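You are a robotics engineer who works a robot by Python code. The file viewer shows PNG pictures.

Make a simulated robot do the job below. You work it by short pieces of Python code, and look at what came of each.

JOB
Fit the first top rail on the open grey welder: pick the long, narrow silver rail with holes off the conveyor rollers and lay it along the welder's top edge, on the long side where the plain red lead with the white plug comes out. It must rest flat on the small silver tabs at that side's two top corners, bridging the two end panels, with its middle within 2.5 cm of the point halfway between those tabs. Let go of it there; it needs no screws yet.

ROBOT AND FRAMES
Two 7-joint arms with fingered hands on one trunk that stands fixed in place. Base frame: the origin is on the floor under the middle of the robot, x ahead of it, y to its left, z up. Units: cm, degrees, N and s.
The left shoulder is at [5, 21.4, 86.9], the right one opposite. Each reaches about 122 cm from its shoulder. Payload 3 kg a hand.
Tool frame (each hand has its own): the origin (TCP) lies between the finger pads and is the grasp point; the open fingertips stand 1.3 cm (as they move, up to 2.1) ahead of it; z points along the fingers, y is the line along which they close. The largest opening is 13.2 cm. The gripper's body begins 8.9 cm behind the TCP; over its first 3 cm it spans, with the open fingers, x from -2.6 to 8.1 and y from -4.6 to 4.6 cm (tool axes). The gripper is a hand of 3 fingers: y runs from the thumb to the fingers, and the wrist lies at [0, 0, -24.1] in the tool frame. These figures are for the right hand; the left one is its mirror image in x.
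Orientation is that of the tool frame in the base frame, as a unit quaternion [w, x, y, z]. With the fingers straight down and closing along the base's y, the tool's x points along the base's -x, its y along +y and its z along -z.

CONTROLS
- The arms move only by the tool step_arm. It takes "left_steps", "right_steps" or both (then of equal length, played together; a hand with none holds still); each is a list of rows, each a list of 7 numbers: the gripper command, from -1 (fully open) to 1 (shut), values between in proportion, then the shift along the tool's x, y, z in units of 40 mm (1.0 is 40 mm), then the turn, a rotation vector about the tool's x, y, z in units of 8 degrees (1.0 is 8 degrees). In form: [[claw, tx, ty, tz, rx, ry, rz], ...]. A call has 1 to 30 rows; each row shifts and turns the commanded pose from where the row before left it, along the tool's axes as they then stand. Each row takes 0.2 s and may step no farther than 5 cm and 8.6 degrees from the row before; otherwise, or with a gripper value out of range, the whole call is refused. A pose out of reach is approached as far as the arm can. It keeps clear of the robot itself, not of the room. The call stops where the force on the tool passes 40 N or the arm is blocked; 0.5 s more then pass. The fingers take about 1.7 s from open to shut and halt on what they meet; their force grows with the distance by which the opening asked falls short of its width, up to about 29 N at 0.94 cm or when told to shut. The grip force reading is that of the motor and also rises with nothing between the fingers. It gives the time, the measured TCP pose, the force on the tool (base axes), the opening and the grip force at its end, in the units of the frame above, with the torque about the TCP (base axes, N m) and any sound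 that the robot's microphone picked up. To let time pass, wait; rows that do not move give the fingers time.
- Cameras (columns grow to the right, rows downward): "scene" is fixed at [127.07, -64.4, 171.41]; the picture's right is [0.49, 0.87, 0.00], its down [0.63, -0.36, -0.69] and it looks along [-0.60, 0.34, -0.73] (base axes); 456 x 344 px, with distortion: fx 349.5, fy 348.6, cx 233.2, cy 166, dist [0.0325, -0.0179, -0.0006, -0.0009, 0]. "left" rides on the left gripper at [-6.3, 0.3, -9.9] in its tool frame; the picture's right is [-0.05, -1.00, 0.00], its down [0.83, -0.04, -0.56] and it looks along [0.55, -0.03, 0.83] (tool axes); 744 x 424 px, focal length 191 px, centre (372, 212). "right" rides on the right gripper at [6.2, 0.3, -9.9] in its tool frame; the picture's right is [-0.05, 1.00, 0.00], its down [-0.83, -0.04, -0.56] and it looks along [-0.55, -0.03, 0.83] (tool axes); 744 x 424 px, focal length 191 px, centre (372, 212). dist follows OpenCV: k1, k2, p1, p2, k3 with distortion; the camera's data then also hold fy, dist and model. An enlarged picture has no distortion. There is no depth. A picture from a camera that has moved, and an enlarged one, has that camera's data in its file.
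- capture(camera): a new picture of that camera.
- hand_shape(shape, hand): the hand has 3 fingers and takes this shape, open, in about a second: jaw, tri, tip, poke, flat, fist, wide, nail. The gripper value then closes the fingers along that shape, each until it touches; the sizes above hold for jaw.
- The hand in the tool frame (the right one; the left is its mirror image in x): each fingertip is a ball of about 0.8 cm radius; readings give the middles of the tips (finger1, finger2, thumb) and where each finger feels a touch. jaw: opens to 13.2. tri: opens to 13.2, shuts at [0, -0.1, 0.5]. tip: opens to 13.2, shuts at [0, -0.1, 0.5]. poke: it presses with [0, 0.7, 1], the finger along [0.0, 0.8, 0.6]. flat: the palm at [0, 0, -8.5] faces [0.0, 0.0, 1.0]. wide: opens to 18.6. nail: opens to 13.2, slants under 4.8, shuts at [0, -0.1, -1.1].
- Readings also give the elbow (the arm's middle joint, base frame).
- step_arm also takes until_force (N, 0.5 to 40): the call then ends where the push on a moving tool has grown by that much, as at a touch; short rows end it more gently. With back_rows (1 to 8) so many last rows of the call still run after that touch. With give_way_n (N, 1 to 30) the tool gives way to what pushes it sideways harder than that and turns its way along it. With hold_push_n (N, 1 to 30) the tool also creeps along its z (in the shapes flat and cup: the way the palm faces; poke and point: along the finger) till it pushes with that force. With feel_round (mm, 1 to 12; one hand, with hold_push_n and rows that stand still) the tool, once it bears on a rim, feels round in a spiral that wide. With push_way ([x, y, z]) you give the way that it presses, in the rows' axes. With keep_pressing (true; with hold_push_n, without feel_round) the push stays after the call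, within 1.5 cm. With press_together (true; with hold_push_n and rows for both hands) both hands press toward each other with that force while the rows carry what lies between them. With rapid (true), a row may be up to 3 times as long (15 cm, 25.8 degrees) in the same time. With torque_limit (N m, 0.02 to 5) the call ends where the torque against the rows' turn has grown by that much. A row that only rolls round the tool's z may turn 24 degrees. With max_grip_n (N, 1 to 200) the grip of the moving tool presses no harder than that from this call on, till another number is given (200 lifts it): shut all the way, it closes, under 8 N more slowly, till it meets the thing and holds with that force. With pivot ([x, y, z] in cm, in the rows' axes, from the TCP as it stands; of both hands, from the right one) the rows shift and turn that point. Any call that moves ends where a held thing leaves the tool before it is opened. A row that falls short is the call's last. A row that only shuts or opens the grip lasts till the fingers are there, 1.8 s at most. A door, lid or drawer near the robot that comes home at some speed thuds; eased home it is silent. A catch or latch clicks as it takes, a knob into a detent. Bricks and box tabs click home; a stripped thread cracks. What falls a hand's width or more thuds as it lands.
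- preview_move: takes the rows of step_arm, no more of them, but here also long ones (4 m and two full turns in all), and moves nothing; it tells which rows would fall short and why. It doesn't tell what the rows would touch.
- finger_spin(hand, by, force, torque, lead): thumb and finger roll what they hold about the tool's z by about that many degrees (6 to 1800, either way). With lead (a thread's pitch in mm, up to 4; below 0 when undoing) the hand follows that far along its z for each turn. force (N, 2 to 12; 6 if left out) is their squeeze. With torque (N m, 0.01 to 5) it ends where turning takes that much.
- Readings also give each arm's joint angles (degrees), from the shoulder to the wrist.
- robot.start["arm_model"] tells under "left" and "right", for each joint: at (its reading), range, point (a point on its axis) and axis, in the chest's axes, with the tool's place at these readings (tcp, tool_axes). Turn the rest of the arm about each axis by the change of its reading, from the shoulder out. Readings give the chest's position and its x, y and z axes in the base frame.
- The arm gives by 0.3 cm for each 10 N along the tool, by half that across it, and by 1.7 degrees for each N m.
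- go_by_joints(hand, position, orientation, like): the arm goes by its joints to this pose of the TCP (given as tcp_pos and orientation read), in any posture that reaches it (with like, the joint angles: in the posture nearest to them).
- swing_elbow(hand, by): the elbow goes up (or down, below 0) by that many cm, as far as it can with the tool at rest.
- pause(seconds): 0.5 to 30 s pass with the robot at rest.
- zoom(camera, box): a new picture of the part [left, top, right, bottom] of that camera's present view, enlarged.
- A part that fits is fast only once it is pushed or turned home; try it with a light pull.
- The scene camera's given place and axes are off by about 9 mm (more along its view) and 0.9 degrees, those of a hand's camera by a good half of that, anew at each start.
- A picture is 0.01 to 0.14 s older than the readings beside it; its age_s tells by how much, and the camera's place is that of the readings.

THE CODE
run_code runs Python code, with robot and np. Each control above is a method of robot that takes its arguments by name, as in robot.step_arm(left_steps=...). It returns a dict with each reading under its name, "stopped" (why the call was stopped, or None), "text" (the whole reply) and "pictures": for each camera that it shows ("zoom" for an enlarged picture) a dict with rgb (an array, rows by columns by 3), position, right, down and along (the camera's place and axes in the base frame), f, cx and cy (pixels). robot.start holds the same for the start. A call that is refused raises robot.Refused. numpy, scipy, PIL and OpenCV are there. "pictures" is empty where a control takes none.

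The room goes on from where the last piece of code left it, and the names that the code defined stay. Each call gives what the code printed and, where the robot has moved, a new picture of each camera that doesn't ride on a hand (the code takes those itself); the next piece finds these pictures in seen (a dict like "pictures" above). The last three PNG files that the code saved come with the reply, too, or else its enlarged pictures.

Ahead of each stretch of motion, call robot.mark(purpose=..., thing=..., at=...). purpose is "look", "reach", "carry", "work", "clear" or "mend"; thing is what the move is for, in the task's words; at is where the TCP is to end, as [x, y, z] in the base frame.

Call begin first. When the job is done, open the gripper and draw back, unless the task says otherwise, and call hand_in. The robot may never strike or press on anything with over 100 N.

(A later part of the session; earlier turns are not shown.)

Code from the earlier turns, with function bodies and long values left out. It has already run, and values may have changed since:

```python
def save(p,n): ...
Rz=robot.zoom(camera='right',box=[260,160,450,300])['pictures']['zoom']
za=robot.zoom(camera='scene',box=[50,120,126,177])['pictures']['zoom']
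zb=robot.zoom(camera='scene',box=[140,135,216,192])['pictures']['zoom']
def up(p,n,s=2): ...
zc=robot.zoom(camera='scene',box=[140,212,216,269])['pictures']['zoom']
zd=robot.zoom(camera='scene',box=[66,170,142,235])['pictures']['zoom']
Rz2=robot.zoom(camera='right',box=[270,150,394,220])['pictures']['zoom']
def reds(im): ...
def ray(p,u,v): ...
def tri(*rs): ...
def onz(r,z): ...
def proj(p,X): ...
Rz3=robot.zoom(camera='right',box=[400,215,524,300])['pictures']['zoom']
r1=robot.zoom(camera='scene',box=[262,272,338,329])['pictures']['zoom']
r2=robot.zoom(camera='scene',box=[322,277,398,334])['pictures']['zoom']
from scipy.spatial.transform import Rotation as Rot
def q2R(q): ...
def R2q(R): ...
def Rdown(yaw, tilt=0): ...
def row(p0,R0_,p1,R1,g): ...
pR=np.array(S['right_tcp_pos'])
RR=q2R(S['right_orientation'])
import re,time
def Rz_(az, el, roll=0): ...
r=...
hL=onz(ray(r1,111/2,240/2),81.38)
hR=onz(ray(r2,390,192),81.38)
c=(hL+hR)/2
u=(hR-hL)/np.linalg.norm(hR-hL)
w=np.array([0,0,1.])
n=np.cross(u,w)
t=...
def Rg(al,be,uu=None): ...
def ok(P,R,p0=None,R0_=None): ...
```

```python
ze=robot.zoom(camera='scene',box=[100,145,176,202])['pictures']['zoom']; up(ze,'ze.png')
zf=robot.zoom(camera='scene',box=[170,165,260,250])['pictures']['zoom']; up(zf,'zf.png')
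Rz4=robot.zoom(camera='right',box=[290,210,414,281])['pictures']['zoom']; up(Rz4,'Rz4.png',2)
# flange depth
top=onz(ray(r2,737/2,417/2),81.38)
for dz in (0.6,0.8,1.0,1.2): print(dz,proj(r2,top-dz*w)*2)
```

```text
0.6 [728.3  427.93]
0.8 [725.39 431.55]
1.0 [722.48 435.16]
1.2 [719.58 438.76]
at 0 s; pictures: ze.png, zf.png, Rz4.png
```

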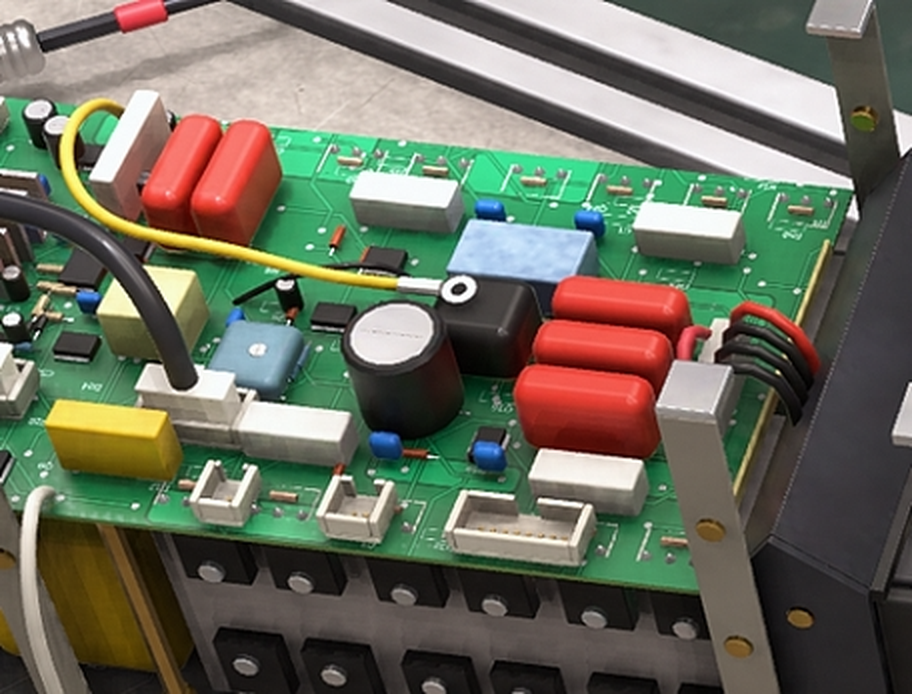

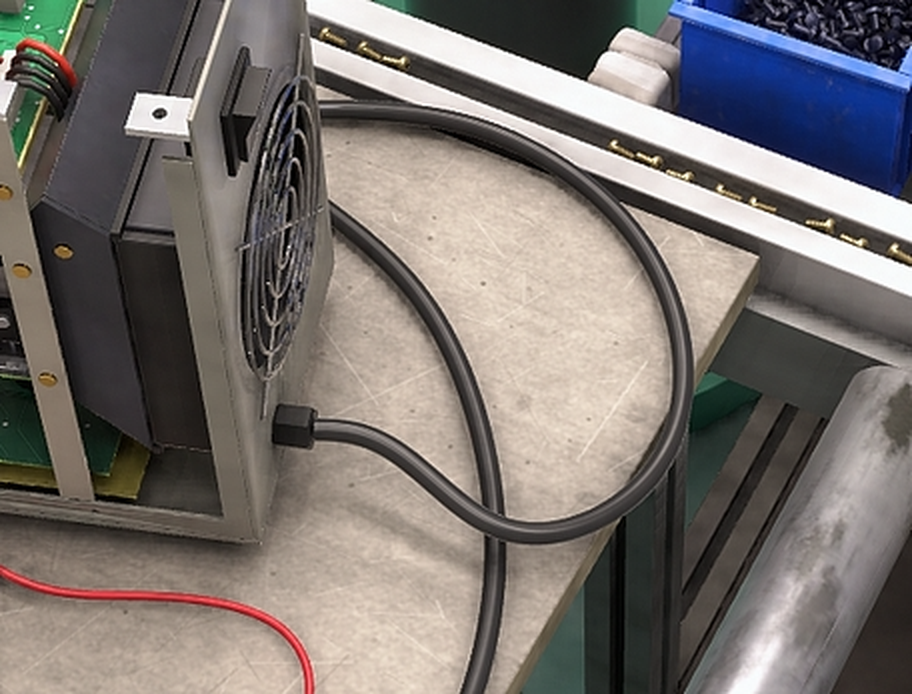

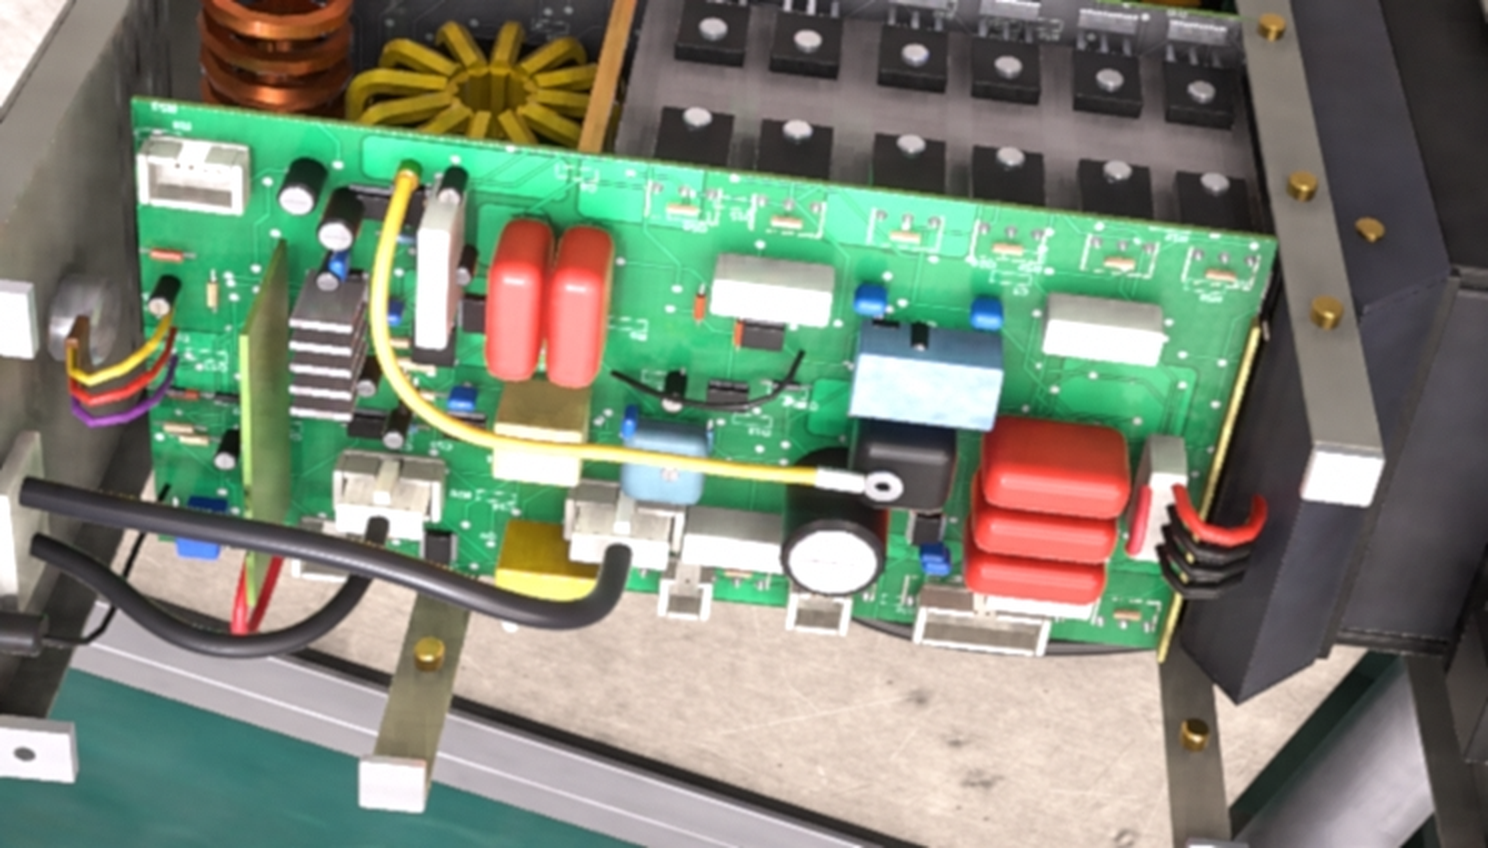

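```python
from scipy.interpolate import CubicSpline
from scipy.spatial.transform import RotationSpline
def gcmd(op): return float(np.clip(1-2*op/13.2,-1,1))
def path(keys,g0,g1,dmax=4.2,amax=7.5,ease=True):
    # keys: list of (p,R); smooth path, equal effort per row
    P=np.array([k[0] for k in keys],float); Rs=Rot.from_matrix([k[1] for k in keys])
    seg=[max(np.linalg.norm(P[i+1]-P[i])/dmax,np.degrees((Rs[i].inv()*Rs[i+1]).magnitude())/amax,1e-3) for i in range(len(P)-1)]
    T=np.r_[0,np.cumsum(seg)]
    if len(P)>2: cs=CubicSpline(T,P,bc_type='natural')
    else: cs=lambda t: P[0]+np.outer(np.atleast_1d(t),P[1]-P[0])/T[1]
    rs=RotationSpline(T,Rs)
    tt=np.linspace(0,T[-1],400); PP=cs(tt); QQ=rs(tt)
    eff=np.maximum(np.linalg.norm(np.diff(PP,axis=0),axis=1)/dmax,np.degrees((QQ[:-1].inv()*QQ[1:]).magnitude())/amax)
    E=np.r_[0,np.cumsum(eff)]
    N=int(np.ceil(E[-1]-1e-6))
    wts=np.ones(max(N,1))
    if ease and N>=3: wts=np.r_[0.5,np.ones(N-1),0.5]
    f=np.r_[0,np.cumsum(wts)]/wts.sum()
    ts=np.interp(f*E[-1],E,tt); PP=cs(ts); QQ=rs(ts).as_matrix()
    return [row(PP[i],QQ[i],PP[i+1],QQ[i+1],g0+(g1-g0)*f[i+1]) for i in range(len(ts)-1)],PP,QQ
def cur(r): return np.array(r['right_tcp_pos']),q2R(r['right_orientation'])
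def show(r):
    for k,v in r.items():
        if k.startswith('right') or k in('stopped','time_s','sound') or ('left' not in k and k not in ('text','pictures') and 'chest' not in k): print(k,v)
def camof(p,R):
    return dict(position=p+R@np.array([6.2,0.3,-9.9]),right=R@np.array([-0.05,1,0]),down=R@np.array([-0.83,-0.04,-0.56]),along=R@np.array([-0.55,-0.03,0.83]),f=190.9,cx=372,cy=212)
AL,BE=38,27
RG=Rg(AL,BE); s0=-5.0
G=c+s0*u-0.4*w+0.8*RG[:,2]
print('grasp',G,[ok(G+np.array([dx,0,0]),RG) for dx in (0,1,2,3)])
via=(np.array([80,-36,112.]),Rg(14,20))
pre=(G-8*RG[:,2],RG)
rows,PP,QQ=path([(pR,RR),via,pre],-1,gcmd(5))
print(len(rows)); print(robot.preview_move(right_steps=rows)['text'])
lead=[onz(ray(zc,a/2,b/2),83.5) for a,b in [(200,260),(450,320),(685,450),(640,615)]]
print(lead)
for i in range(10,len(PP)):
    cm=camof(PP[i],QQ[i]); print(i,PP[i],[proj(cm,l).round() for l in lead[1:]],round(np.linalg.norm(cm['position']-lead[1])), round((cm['position']-np.array([70.2,-48,0]))@n,1))
```

```text
grasp [104.32 -28.38  80.42] [0.6, 2.3, 4.1, 5.9]
24
every row is in reach
right fingertips at the last pose, as now bent (base frame): [[104.7, -33.4, 89.5], [104.1, -35.3, 88.2], [93.9, -26.2, 82.2]]
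[array([ 67.45, -56.19,  83.5 ]), array([ 72.  , -51.58,  83.5 ]), array([ 77.96, -48.19,  83.5 ]), array([ 81.27, -50.9 ,  83.5 ])]
10 [ 62.57 -38.37 121.4 ] [array([376., 172.]), array([397., 156.]), array([408., 163.])] 53 -17.1
11 [ 65.52 -38.09 120.45] [array([369., 176.]), array([388., 157.]), array([401., 163.])] 51 -14.6
12 [ 68.67 -37.75 119.22] [array([363., 183.]), array([379., 162.]), array([394., 166.])] 50 -11.9
13 [ 72.13 -37.31 117.54] [array([357., 196.]), array([370., 172.]), array([386., 174.])] 49 -9.1
14 [ 75.56 -36.8  115.46] [array([352., 212.]), array([363., 186.]), array([380., 186.])] 47 -6.4
15 [ 78.77 -36.24 113.06] [array([349., 232.]), array([359., 204.]), array([376., 202.])] 45 -4.1
16 [ 81.73 -35.63 110.36] [array([347., 254.]), array([355., 225.]), array([374., 222.])] 44 -2.1
17 [ 84.45 -34.99 107.44] [array([343., 280.]), array([352., 249.]), array([372., 244.])] 42 -0.5
18 [ 86.98 -34.33 104.35] [array([338., 310.]), array([348., 276.]), array([370., 270.])] 40 0.9
19 [ 89.36 -33.64 101.15] [array([331., 347.]), array([342., 307.]), array([367., 300.])] 39 2.1
20 [ 91.62 -32.95  97.86] [array([321., 396.]), array([335., 347.]), array([364., 337.])] 37 3.2
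21 [ 93.8  -32.25  94.52] [array([306., 465.]), array([325., 401.]), array([360., 386.])] 36 4.2
22 [ 95.91 -31.54  91.14] [array([282., 577.]), array([311., 482.]), array([356., 456.])] 35 5.3
23 [ 97.99 -30.83  87.74] [array([238., 797.]), array([288., 626.]), array([352., 572.])] 35 6.3
24 [ 99.03 -30.48  86.04] [array([ 197., 1017.]), array([269., 753.]), array([351., 667.])] 35 6.8
at 0 s; pictures: scene
```

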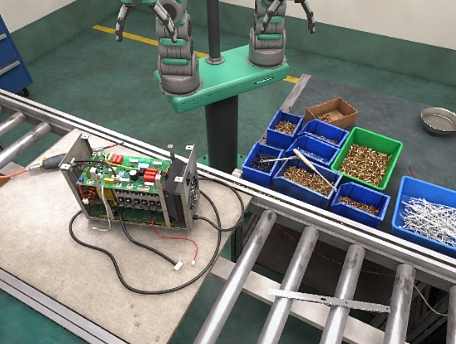

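```python
def margin(P,R):
    lo,hi=-2,4
    for _ in range(5):
        m=(lo+hi)/2
        if ok(P+np.array([m,0,0]),R)==0: lo=m
        else: hi=m
    return round(lo,1)
for al in (25,32,38,45):
    print(al,[(be,margin(c-5.5*u-0.4*w+0.8*Rg(al,be)[:,2],Rg(al,be))) for be in (26,30,34,38)])
```

```text
25 [(26, -1.6), (30, -0.3), (34, 1.0), (38, 2.1)]
32 [(26, -0.7), (30, 0.6), (34, 1.8), (38, 2.9)]
38 [(26, -0.3), (30, 1.0), (34, 2.1), (38, 3.1)]
45 [(26, 0.1), (30, 1.0), (34, 2.1), (38, 2.9)]
at 0 s; pictures: scene
```

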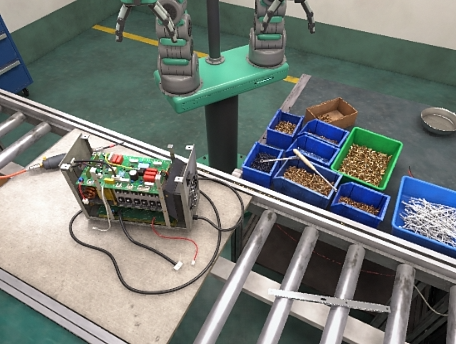

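```python
AL,BE=34,31; s0=-5.5
RG=Rg(AL,BE); G=c+s0*u-0.4*w+0.8*RG[:,2]
via=(np.array([82,-35.5,110.]),Rg(17,22))
mid=(np.array([60,-38,122.]),Rot.from_euler('z',42,degrees=True).as_matrix()@Rg(5,8))
rows,PP,QQ=path([(pR,RR),mid,via],-1,gcmd(6.5))
print(len(rows),PP.round(1)); t=robot.preview_move(right_steps=rows)['text']; print(t)
if 'every row' in t:
    robot.mark(purpose='reach',thing='the long, narrow silver rail',at=[float(x) for x in G])
    r=robot.step_arm(right_steps=rows); show(r)
    A0=robot.capture(camera='right')['pictures']['right']; save(A0,'A0.png')
    print({k:v for k,v in A0.items() if k!='rgb'})
```

```text
16 [[ 35.3 -40.  124.9]
 [ 36.6 -39.9 125. ]
 [ 39.3 -39.7 125. ]
 [ 42.1 -39.5 125.1]
 [ 44.8 -39.3 125. ]
 [ 47.6 -39.1 124.8]
 [ 50.4 -38.9 124.5]
 [ 53.4 -38.6 124. ]
 [ 56.5 -38.3 123.2]
 [ 59.8 -38.  122.1]
 [ 63.2 -37.7 120.7]
 [ 66.7 -37.3 118.9]
 [ 70.2 -36.9 117.1]
 [ 73.6 -36.5 115.1]
 [ 77.  -36.1 113.1]
 [ 80.3 -35.7 111. ]
 [ 82.  -35.5 110. ]]
every row is in reach
right fingertips at the last pose, as now bent (base frame): [[88.1, -38.7, 112.5], [86.9, -40.7, 111.9], [76.6, -31.2, 106.7]]
stopped None
time_s 3.7
right_tcp_pos [81.64, -35.49, 109.68]
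right_orientation [0.103, 0.861, 0.452, 0.211]
right_ft_force [-0.4, 0.7, 0.8]
right_moment [-0.01, 0.03, 0.0]
right_opening 6.51
right_grasp_force 0.0
right_shape jaw
right_fingertips [[1.15, 4.03, 0.51], [-1.31, 3.92, 0.53], [-0.04, -4.25, 0.38]]
right_joint angles [28.1, 13.7, -9.4, 10.0, 21.4, 23.7, 20.2]
right_elbow [44.13, -30.74, 136.33]
right joints allow a turn about the tool's z of [150.0, -210.0]
{'position': array([ 80.49, -30.68, 120.32]), 'right': array([ 0.71, -0.61,  0.35]), 'down': array([-0.7 , -0.66,  0.26]), 'along': array([ 0.08, -0.43, -0.9 ]), 'f': 190.9, 'cx': 372.0, 'cy': 212.0, 'age_s': 0.065}
at 4 s; pictures: scene, A0.png
```

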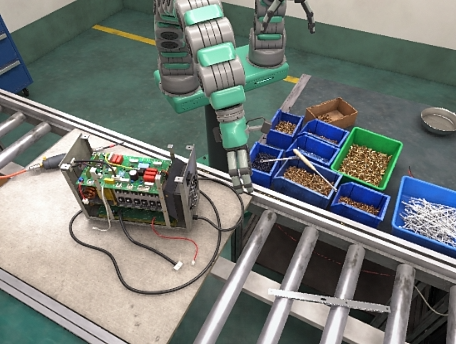

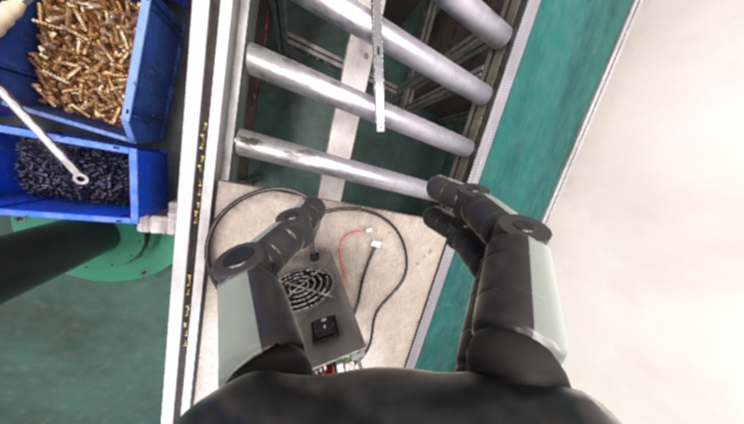

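```python
A1=robot.zoom(camera='right',box=[295,218,419,289])['pictures']['zoom']; up(A1,'A1.png',2)
A2=robot.zoom(camera='right',box=[318,66,442,137])['pictures']['zoom']; up(A2,'A2.png',2)
A3=robot.zoom(camera='right',box=[318,0,442,71])['pictures']['zoom']; up(A3,'A3.png',2)
```

```text
at 4 s; pictures: A1.png, A2.png, A3.png
```

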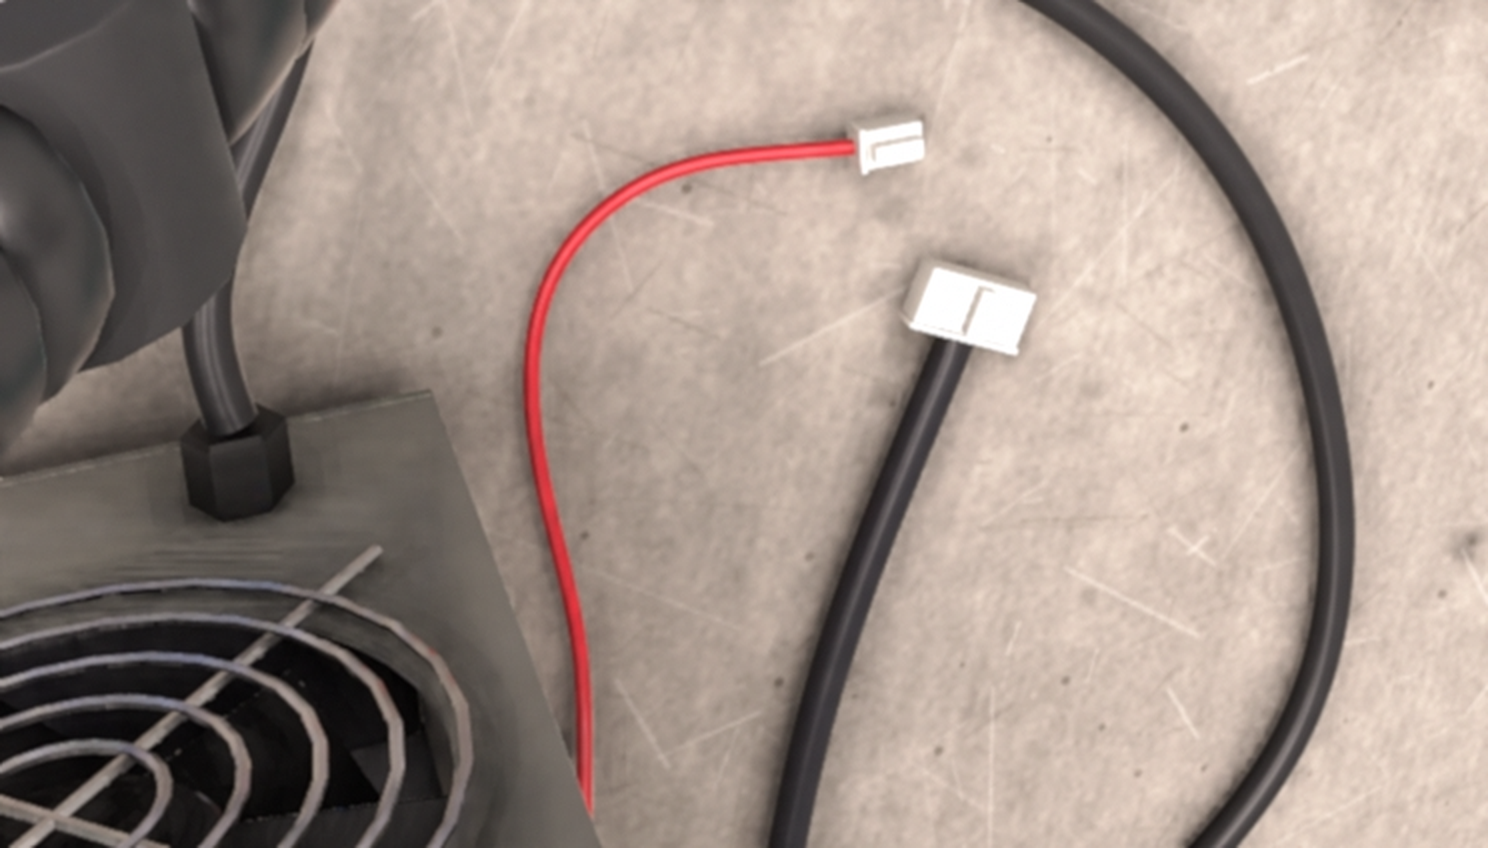

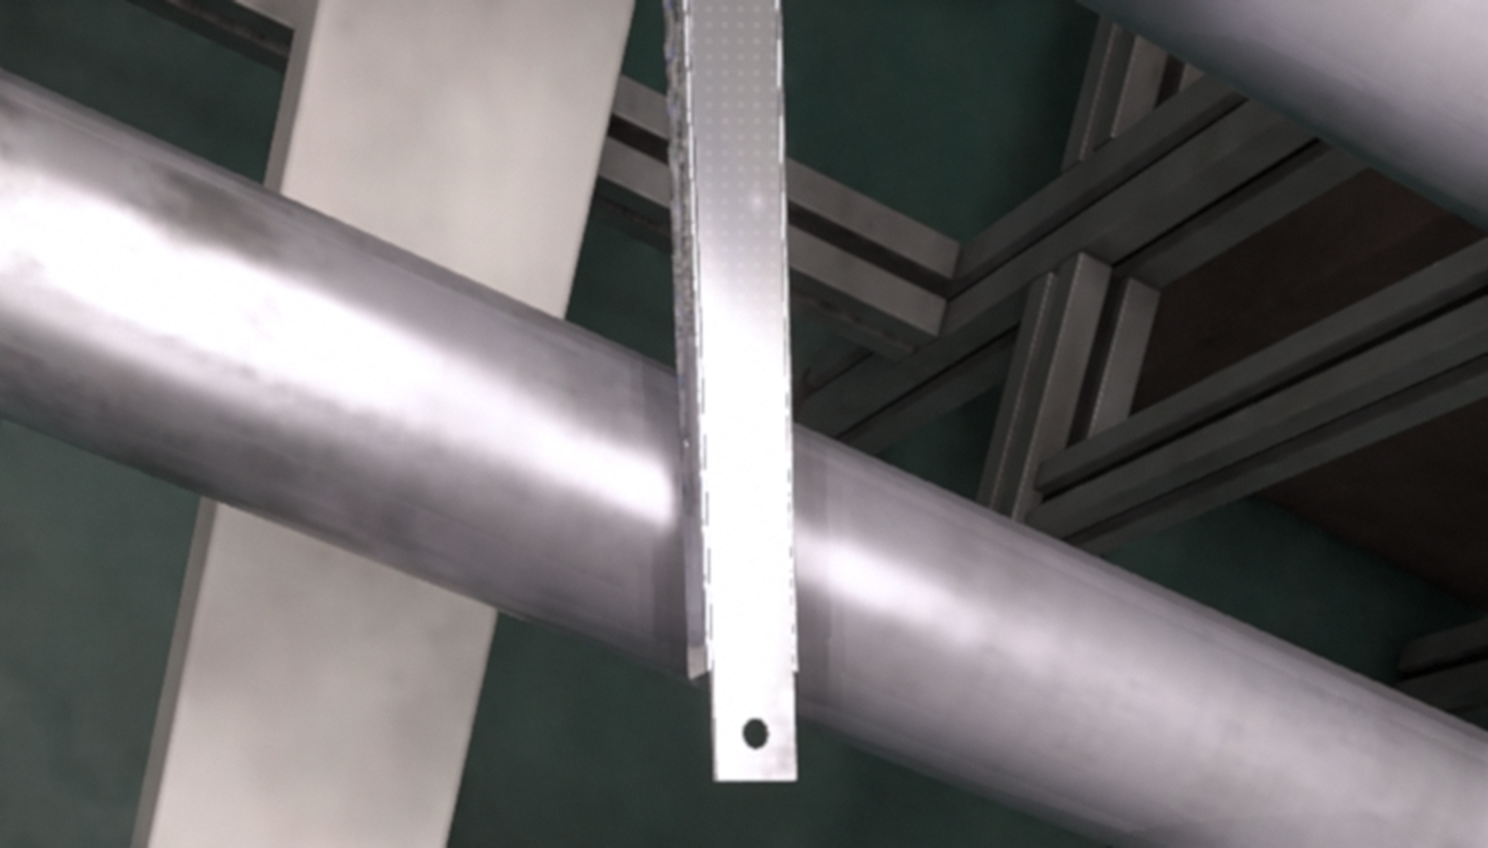

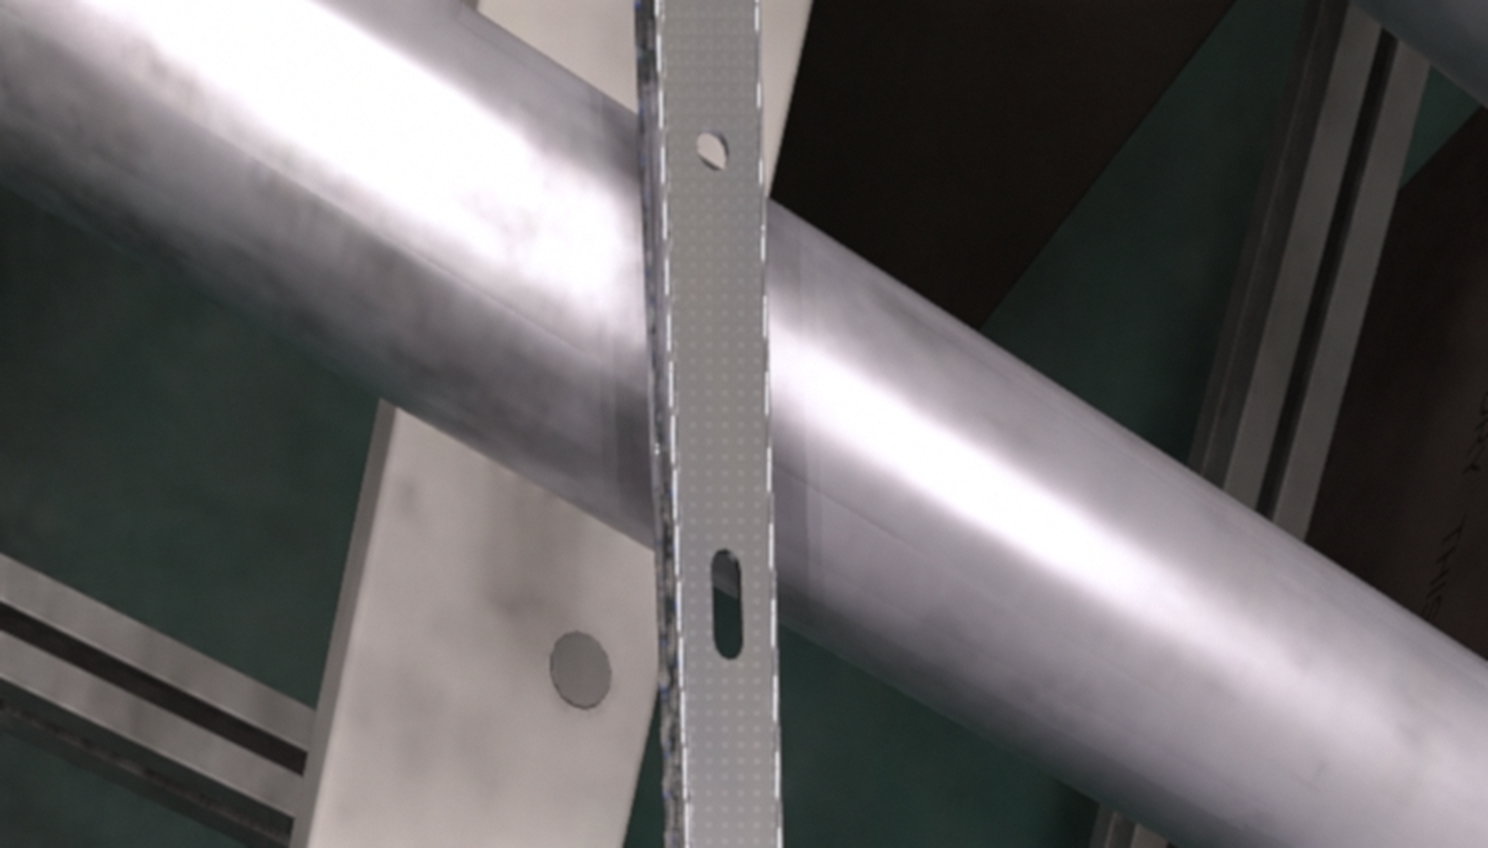

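```python
lin=lambda a:(np.asarray(a,float)/255)**2.2
def core(im,th):
    im=im.astype(int); s=im[...,0]-im[...,1]; return np.median(im[s>np.percentile(s[s>th],50)],0)
for nm,im,bd in [('near/right',Rz2['rgb'][160:330,160:610],Rz2['rgb'][20:100,250:550]),('far/right',A1['rgb'][60:400,250:430],A1['rgb'][170:260,300:420]),('far/scene',zc['rgb'],zc['rgb'][190:260,150:300]),('short/scene',zd['rgb'][50:170,80:140],zc['rgb'][190:260,150:300]),
  ('short/right',Rz4['rgb'][280:320,112:142],Rz4['rgb'][340:400,330:560]),('toppink/right',Rz4['rgb'][240:280,560:578],Rz4['rgb'][340:400,330:560]),('toppink/scene',ze['rgb'][160:182,338:356],zc['rgb'][190:260,150:300]),('fanred/right',Rz4['rgb'][240:272,585:640],Rz4['rgb'][340:400,330:560]),('fanred/scene',ze['rgb'][150:185,365:415],zc['rgb'][190:260,150:300])]:
    cc=core(im,70); b=np.median(bd.reshape(-1,3),0); q=lin(cc)/lin(b); print(nm,cc,b,q,(q/q[0]).round(3)*100)
print(tri(ray(r1,111/2,240/2),ray(A2,755/2,733/2)),tri(ray(Rz3,657/2,456/2),ray(A2,755/2,733/2)))
print(tri(ray(r1,735/2,331/2),ray(A3,727/2,604/2)),tri(ray(r2,292/2,314/2),ray(A3,712/2,151/2)))
```

```text
near/right [245.  82. 104.] [222. 209. 204.] [1.24 0.13 0.23] [100.   10.3  18.3]
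far/right [224.5  69.   75. ] [184. 167. 156.] [1.55 0.14 0.2 ] [100.    9.2  12.9]
far/scene [224.   66.5  73. ] [193. 177. 162.] [1.39 0.12 0.17] [100.    8.4  12.5]
short/scene [204.  47.  55.] [193. 177. 162.] [1.13 0.05 0.09] [100.    4.8   8.2]
short/right [227.   92.   89.5] [231. 212. 199.] [0.96 0.16 0.17] [100.   16.6  17.9]
toppink/right [238.  92.  94.] [231. 212. 199.] [1.07 0.16 0.19] [100.   14.9  18. ]
toppink/scene [225.  89.  96.] [193. 177. 162.] [1.4  0.22 0.32] [100.   15.7  22.6]
fanred/right [230.  73.  61.] [231. 212. 199.] [0.99 0.1  0.07] [100.    9.7   7.5]
fanred/scene [208.  64.  52.] [193. 177. 162.] [1.18 0.11 0.08] [100.   9.   7.]
(array([ 97.44, -36.66,  81.19]), [0.58, 0.58]) (array([ 96.78, -37.03,  81.98]), [0.02, 0.02])
(array([105.83, -26.11,  80.85]), [0.71, 0.71]) (array([109.45, -21.53,  80.67]), [0.76, 0.76])
at 4 s; pictures: none, as the robot has not moved
```

```python
pA,RA=cur(r)
c1=c+np.array([-0.5,-0.5,-0.2])
G=c1+s0*u-0.4*w+0.8*RG[:,2]
pre=(G-7*RG[:,2],RG)
rows,PP,QQ=path([(pA,RA),pre],gcmd(6.5),gcmd(4.6),dmax=3.8)
print(len(rows),G); t=robot.preview_move(right_steps=rows)['text']; print(t)
if 'every row' in t:
    r=robot.step_arm(right_steps=rows,until_force=None) if False else robot.step_arm(right_steps=rows); show(r)
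    B0=robot.capture(camera='right')['pictures']['right']; up(B0,'B0.png')
    pB,RB=cur(r); rB=r
    print(pre[0],np.degrees(Rot.from_matrix(RB.T@RG).as_rotvec()))
    sp=robot.capture(camera='scene')['pictures']['scene']; q=proj(sp,pB); print(q)
    Bs=robot.zoom(camera='scene',box=[int(q[0])-45,int(q[1])-40,int(q[0])+45,int(q[1])+28])['pictures']['zoom']; up(Bs,'Bs.png')
```

```text
9 [103.53 -29.34  80.21]
every row is in reach
right fingertips at the last pose, as now bent (base frame): [[102.5, -31.7, 87.7], [101.7, -33.7, 86.5], [96.6, -28.4, 83.0]]
stopped None
time_s 6.2
right_tcp_pos [99.03, -30.67, 85.42]
right_orientation [0.109, 0.795, 0.471, 0.366]
right_ft_force [1.0, -0.2, 0.4]
right_moment [0.02, 0.01, 0.01]
right_opening 4.65
right_grasp_force 0.0
right_shape jaw
right_fingertips [[1.2, 3.09, 0.56], [-1.21, 3.09, 0.49], [0.02, -3.15, 0.45]]
right_joint angles [27.6, 24.4, -11.4, 7.7, 33.5, 11.7, 4.7]
right_elbow [55.83, -33.41, 113.72]
right joints allow a turn about the tool's z of [180.0, -200.0]
[ 98.76 -30.57  85.19] [ 0.34  0.08 -0.12]
[292.84 278.19]
at 6 s; pictures: scene, B0.png, Bs.png
```

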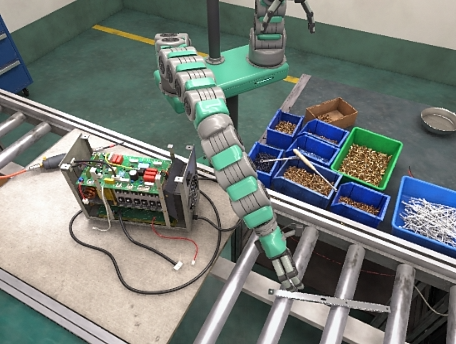

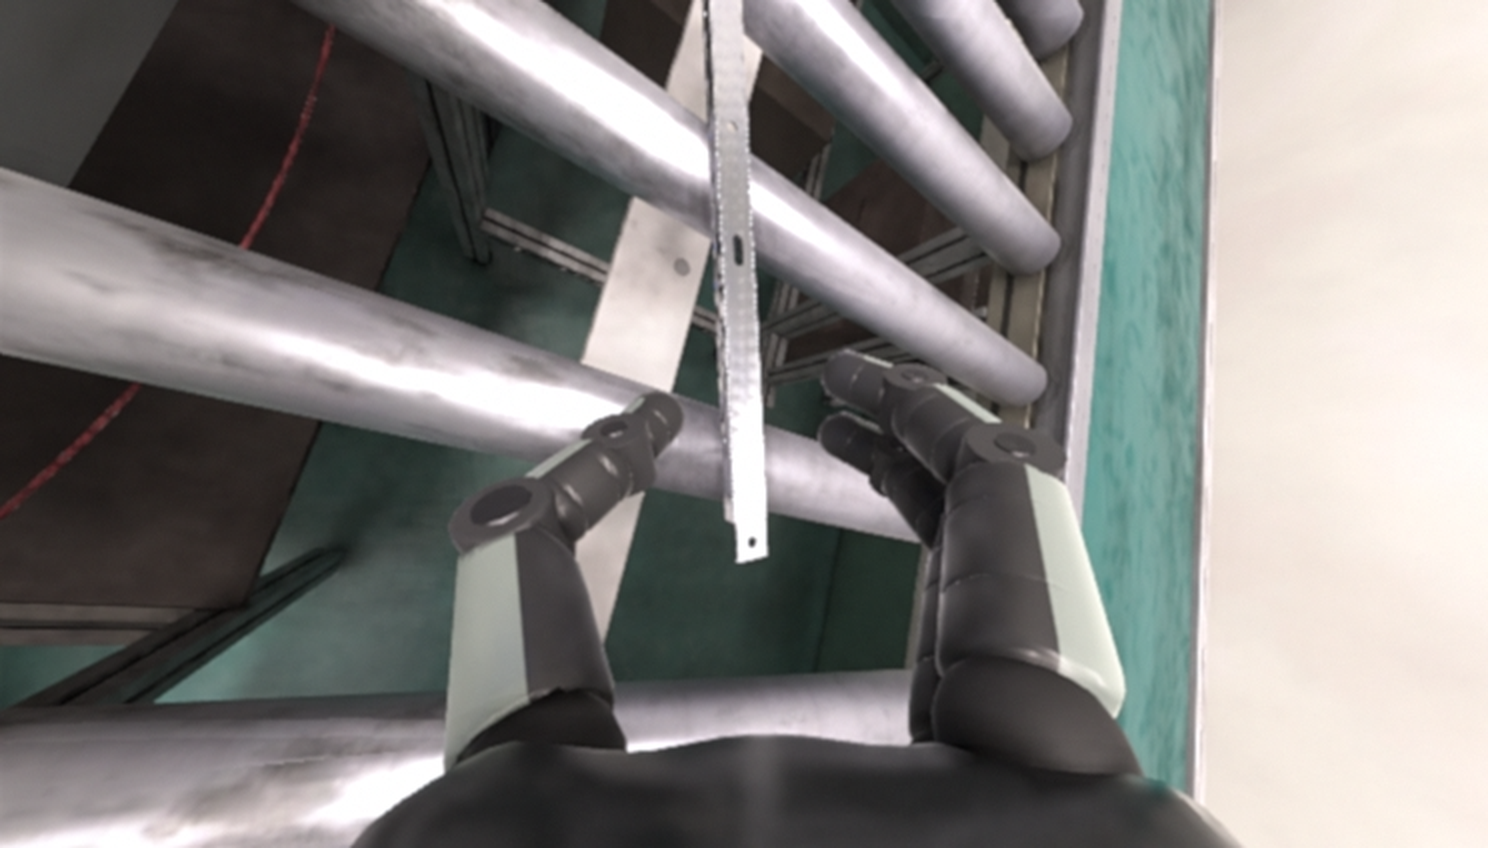

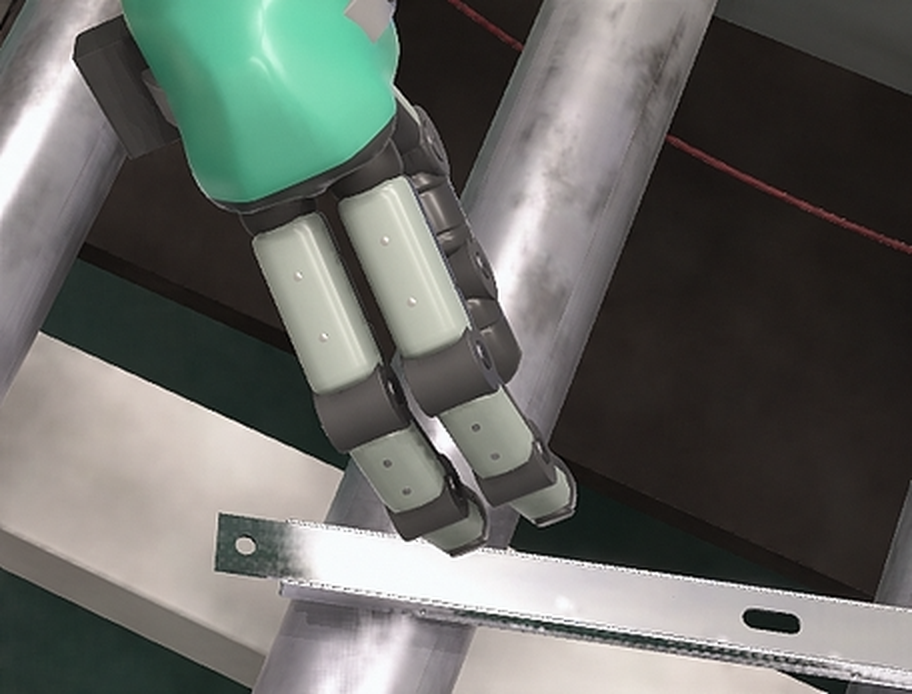

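```python
B1=robot.zoom(camera='right',box=[310,165,476,260])['pictures']['zoom']; up(B1,'B1.png',2)
B2=robot.zoom(camera='right',box=[306,55,442,140])['pictures']['zoom']; up(B2,'B2.png',2)
B3=robot.zoom(camera='right',box=[314,222,438,293])['pictures']['zoom']; up(B3,'B3.png',2)
def intool(p,pose,uu,vv,x):
    o,d=ray(p,uu,vv); o=pose[1].T@(o-pose[0]); d=pose[1].T@d
    return o+d*(x-o[0])/d[0]
for nm,a,b,x in [('f1 pip',1015,443,2.2),('f1 dip',912,374,2.1),('f1 tip',850,378,1.2),('th pip',500,503,1.0),('th dip',613,428,0.9),('th tip',657,417,0)]:
    print(nm,intool(B0,(pB,RB),a/2,b/2,x))
for nm,a,b,x in [('f1 pip',527,225,2.2),('f1 dip',476,187,2.1),('th pip',240,258,1.0),('th dip',290,215,0.9)]:
    print(nm,intool(A0,(pA,RA),a,b,x))
print(RB.T@(B0['position']-pB),RB.T@B0['along'],RB.T@B0['right'])
```

```text
f1 pip [ 2.2   4.57 -4.71]
f1 dip [ 2.1   3.93 -1.9 ]
f1 tip [ 1.2   3.01 -0.23]
th pip [ 1.   -4.68 -4.44]
th dip [ 0.9  -3.25 -1.81]
th tip [ 0.   -2.65  0.07]
f1 pip [ 2.2   5.13 -5.05]
f1 dip [ 2.1   4.86 -2.08]
th pip [ 1.   -4.99 -4.85]
th dip [ 0.9  -4.15 -1.89]
[ 6.13  0.32 -9.76] [-0.55 -0.03  0.83] [-0.05  1.    0.  ]
at 6 s; pictures: B1.png, B2.png, B3.png
```

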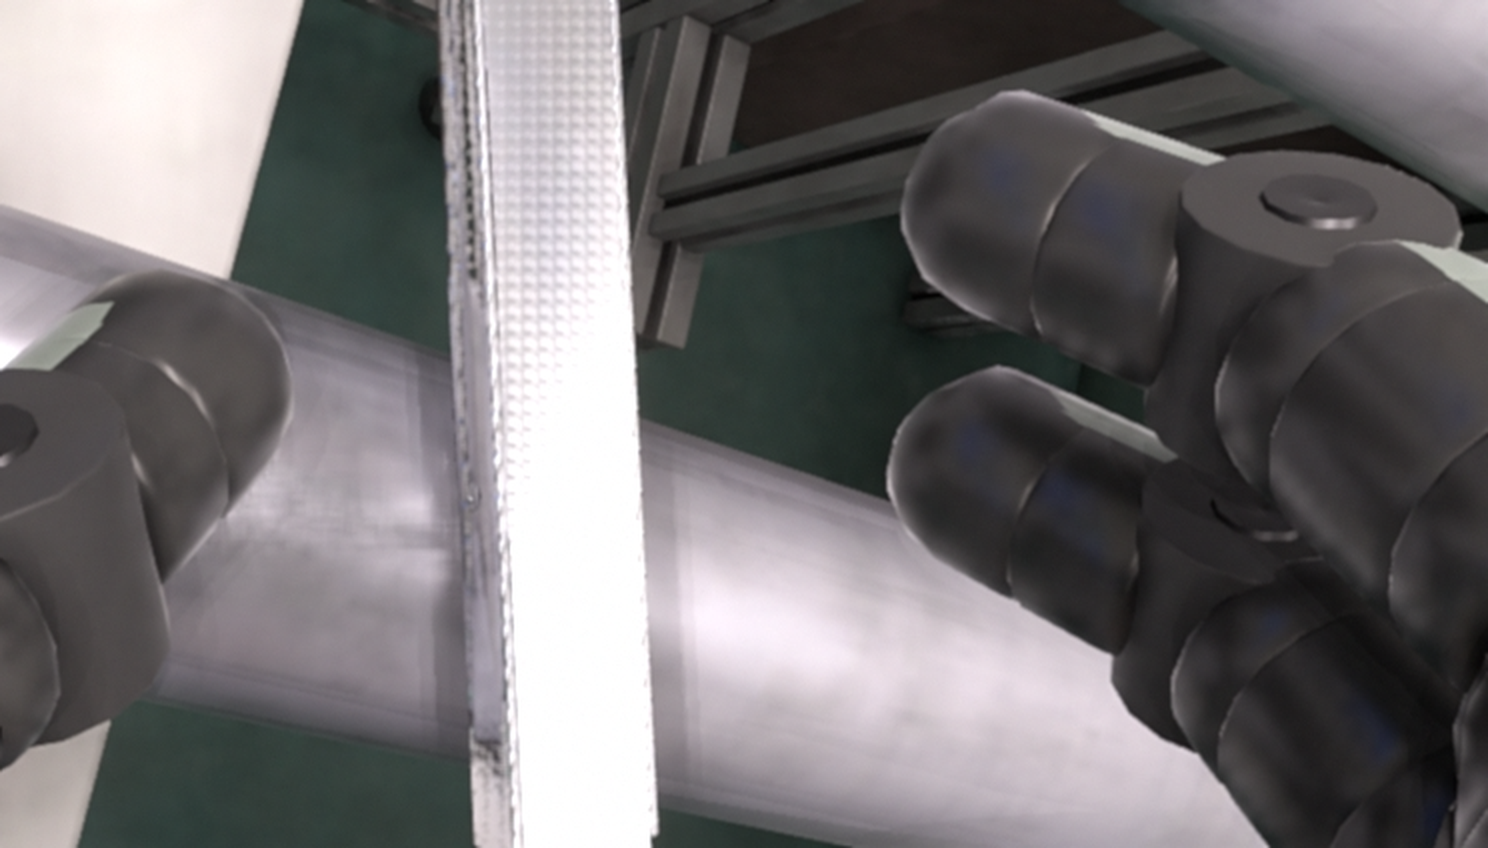

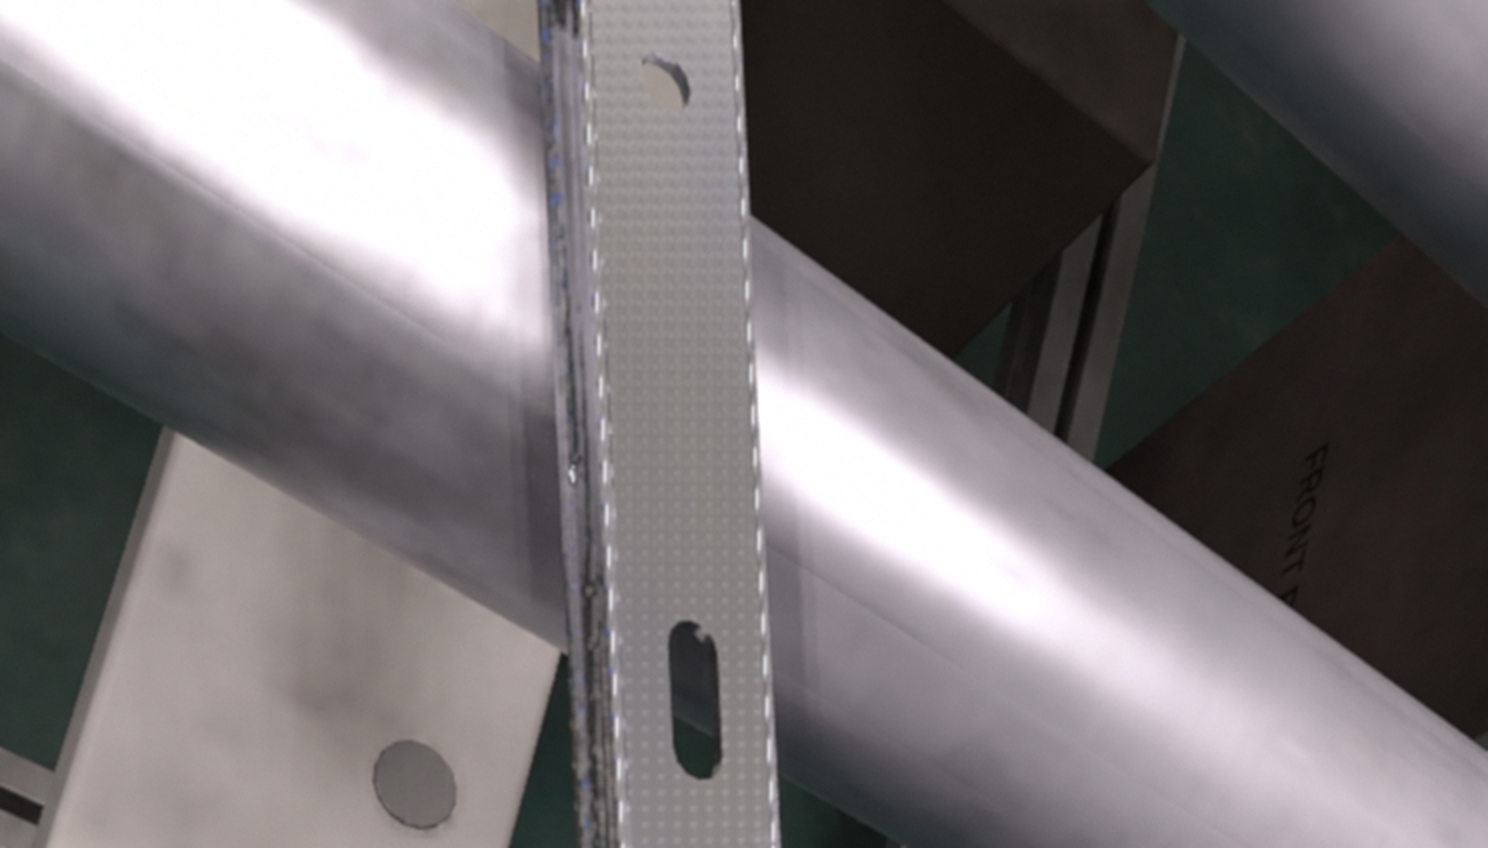

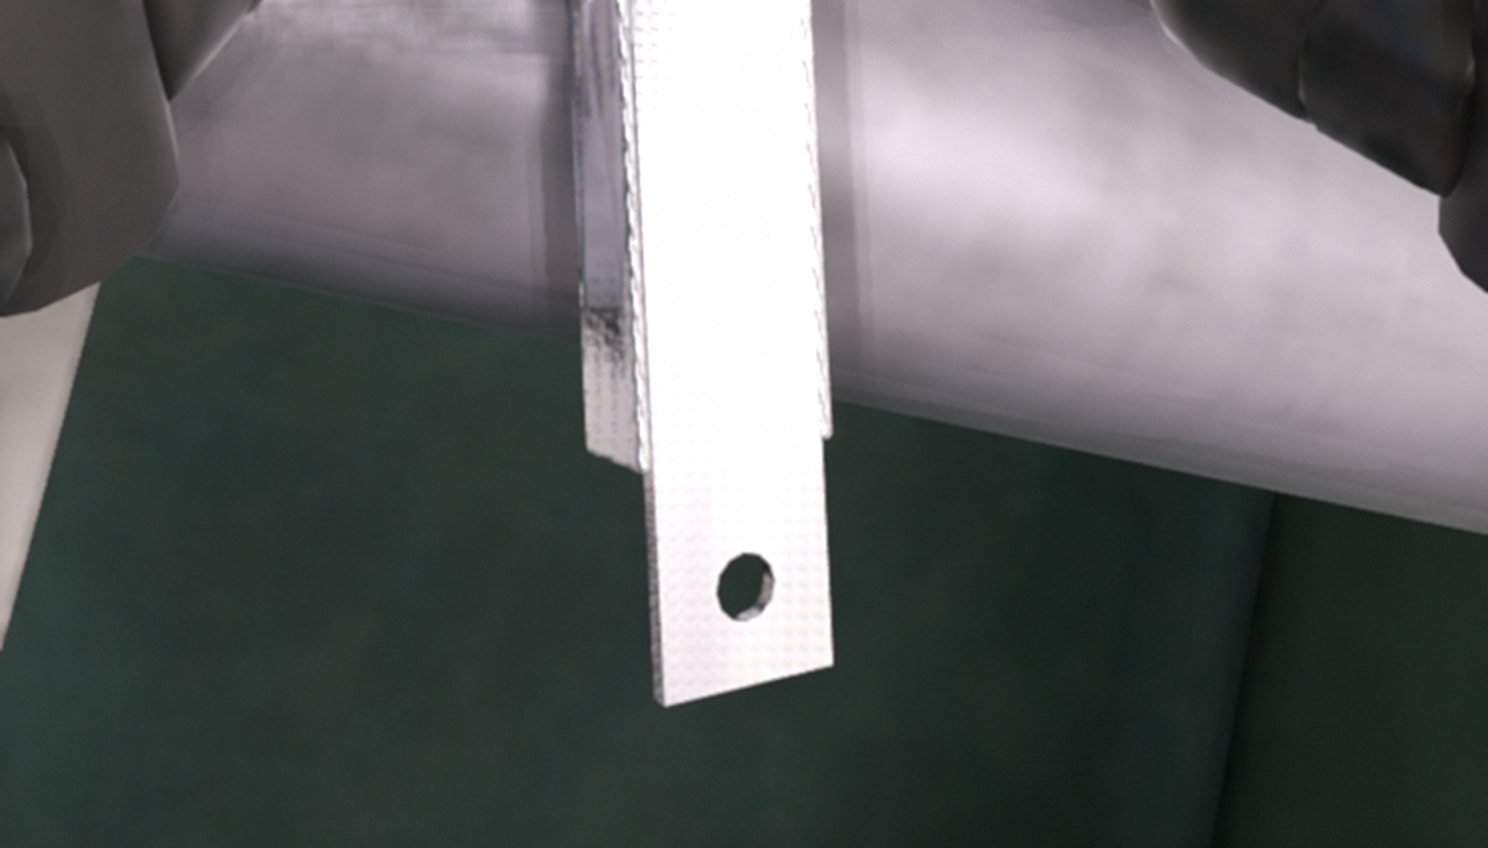

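```python
from scipy.optimize import least_squares
poseR=(pR,RR); poseA=(pA,RA); poseB=(pB,RB)
def corr(p,x,hand):
    M=np.c_[p['right'],p['down'],p['along']]
    k=x[6:12] if hand else x[0:6]
    M2=M@Rot.from_rotvec(np.radians(k[3:6])).as_matrix()
    q=dict(p); q.pop('rgb',None); q['position']=np.array(p['position'])+M@k[:3]; q['right'],q['down'],q['along']=M2.T
    return q
# (name, picture, is hand cam, u, v in 2x px, sigma 2x px)
OBS=[('farL',za,0,186,561,2),('nearL',za,0,418,200,2),('farR',zb,0,462,532,2),('nearR',zb,0,590,152,2),
('farL',Rz,1,362,684,3),('nearL',Rz,1,336,464,3),('farL',Rz4,1,24,754,3),('farR',Rz3,1,244,699,3),('nearR',Rz3,1,384,376,3),
('postN',zb,0,360,133,3),('postN',Rz3,1,146,351,4),('postFR',zb,0,217,505,3),('postFR',Rz3,1,37,676,4),('postFL',za,0,513,601,3),('postFL',Rz4,1,391,789,4),
('hL',r1,0,111,240,2),('hL',Rz3,1,657,456,4),('hL',A2,1,755,733,4),('hL',B3,1,745,587,8),
('slot',r1,0,735,331,2),('slot',A3,1,727,604,4),('slot',B2,1,695,700,8),
('h2',r2,0,292,314,2),('h2',A3,1,712,151,4),('h2',B2,1,665,84,8),('hR',r2,0,780,384,2),
('dot',A3,1,580,670,4),('dot',B2,1,415,784,8),
('sp1',zc,0,661,473,2),('sp1',A1,1,686,188,4),('sp2',zc,0,412,341,2),('sp2',A1,1,584,536,4),
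('ring',ze,0,458,289,2),('ring',Rz4,1,882,486,4),('cap',ze,0,393,333,3),('cap',Rz4,1,831,558,4),
('pcbNL',Rz4,1,135,98,4),('pcbNR',Rz4,1,1275,238,4),('pcbNR',ze,0,853,190,5)]
FT=np.array(rB['right_fingertips'])
FIX=[(pB+RB@FT[0],B1,1,1003,205,20),(pB+RB@FT[1],B1,1,975,468,20),(pB+RB@FT[2],B1,1,195,380,20),(pB+RB@FT[0],Bs,0,548,497,7),(pB+RB@FT[1],Bs,0,461,527,7)]
def BA(OBS,FIX,verbose=True):
    names=sorted({o[0] for o in OBS})
    X0={}
    for nm in names:
        rs=[ray(o[1],o[3]/2,o[4]/2) for o in OBS if o[0]==nm]
        X0[nm]=tri(*rs)[0] if len(rs)>1 else onz(rs[0],81.3 if nm=='hR' else 100)
    def res(x):
        X={nm:x[12+3*i:15+3*i] for i,nm in enumerate(names)}
        out=[x[0:3]/np.array([.6,.6,1.0]),x[3:6]/0.6,x[6:9]/0.35,x[9:12]/0.35]
        for nm,p,h,a,b,s in OBS: out.append((proj(corr(p,x,h),X[nm])*2-[a,b])/s)
        for P,p,h,a,b,s in FIX: out.append((proj(corr(p,x,h),P)*2-[a,b])/s)
        for g in (['hL','slot','h2','hR'],['farL','farR','nearL','nearR'],['sp1','sp2'],['pcbNL','pcbNR']):
            out.append([(X[k][2]-X[g[0]][2])/0.04 for k in g[1:]])
        return np.concatenate(out)
    s=least_squares(res,np.r_[np.zeros(12),np.concatenate([X0[k] for k in names])])
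    x=s.x; X={nm:x[12+3*i:15+3*i] for i,nm in enumerate(names)}
    if verbose:
        print('cost',s.cost,x[:12]); C=np.linalg.inv(s.jac.T@s.jac); sd=np.sqrt(np.diag(C))
        for i,k in enumerate(names): print(k,X[k],sd[12+3*i:15+3*i])
        rr=res(x)[12:12+2*(len(OBS)+len(FIX))].reshape(-1,2)
        print([(o[0] if isinstance(o[0],str) else 'fix',e.round(1)) for o,e in zip(OBS+FIX,rr) if np.abs(e).max()>1.2])
    return x[:12],X
cal,X=BA(OBS,FIX)
print(np.linalg.norm(X['hR']-X['hL']),np.linalg.norm(X['nearR']-X['nearL']),np.linalg.norm(X['farR']-X['farL']))
```

```text
cost 10.585944173658847 [-0.32 -0.06  0.62 -0.14 -0.15 -0.24 -0.25 -0.06 -1.03  0.28  0.11 -0.2 ]
cap [ 58.8  -56.96 101.77] [0.1  0.1  0.16]
dot [109.62 -23.79  69.47] [4.16 0.87 7.2 ]
farL [ 52.31 -71.51 105.72] [0.09 0.11 0.14]
farR [ 70.29 -48.27 105.72] [0.09 0.08 0.14]
h2 [109.23 -21.32  81.12] [0.1  0.1  0.14]
hL [ 97.44 -36.49  81.13] [0.07 0.07 0.14]
hR [115.41 -13.33  81.13] [0.13 0.13 0.14]
nearL [ 43.23 -64.55 105.72] [0.1  0.12 0.15]
nearR [ 61.24 -41.29 105.72] [0.09 0.08 0.14]
pcbNL [ 43.52 -63.74  99.37] [0.12 0.15 0.18]
pcbNR [ 57.35 -45.79  99.37] [0.11 0.1  0.18]
postFL [ 56.75 -65.81 105.68] [0.1  0.11 0.16]
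postFR [ 67.06 -52.41 105.66] [0.11 0.09 0.16]
postN [ 58.09 -45.54 105.66] [0.1  0.09 0.15]
ring [ 57.84 -55.22 101.37] [0.09 0.09 0.16]
slot [105.68 -25.87  81.13] [0.09 0.09 0.14]
sp1 [ 77.23 -49.05  81.9 ] [0.1  0.07 0.21]
sp2 [ 71.03 -52.8   81.91] [0.12 0.08 0.21]
[]
29.31160723011348 29.42027049139525 29.380566952904715
at 6 s; pictures: none, as the robot has not moved
```

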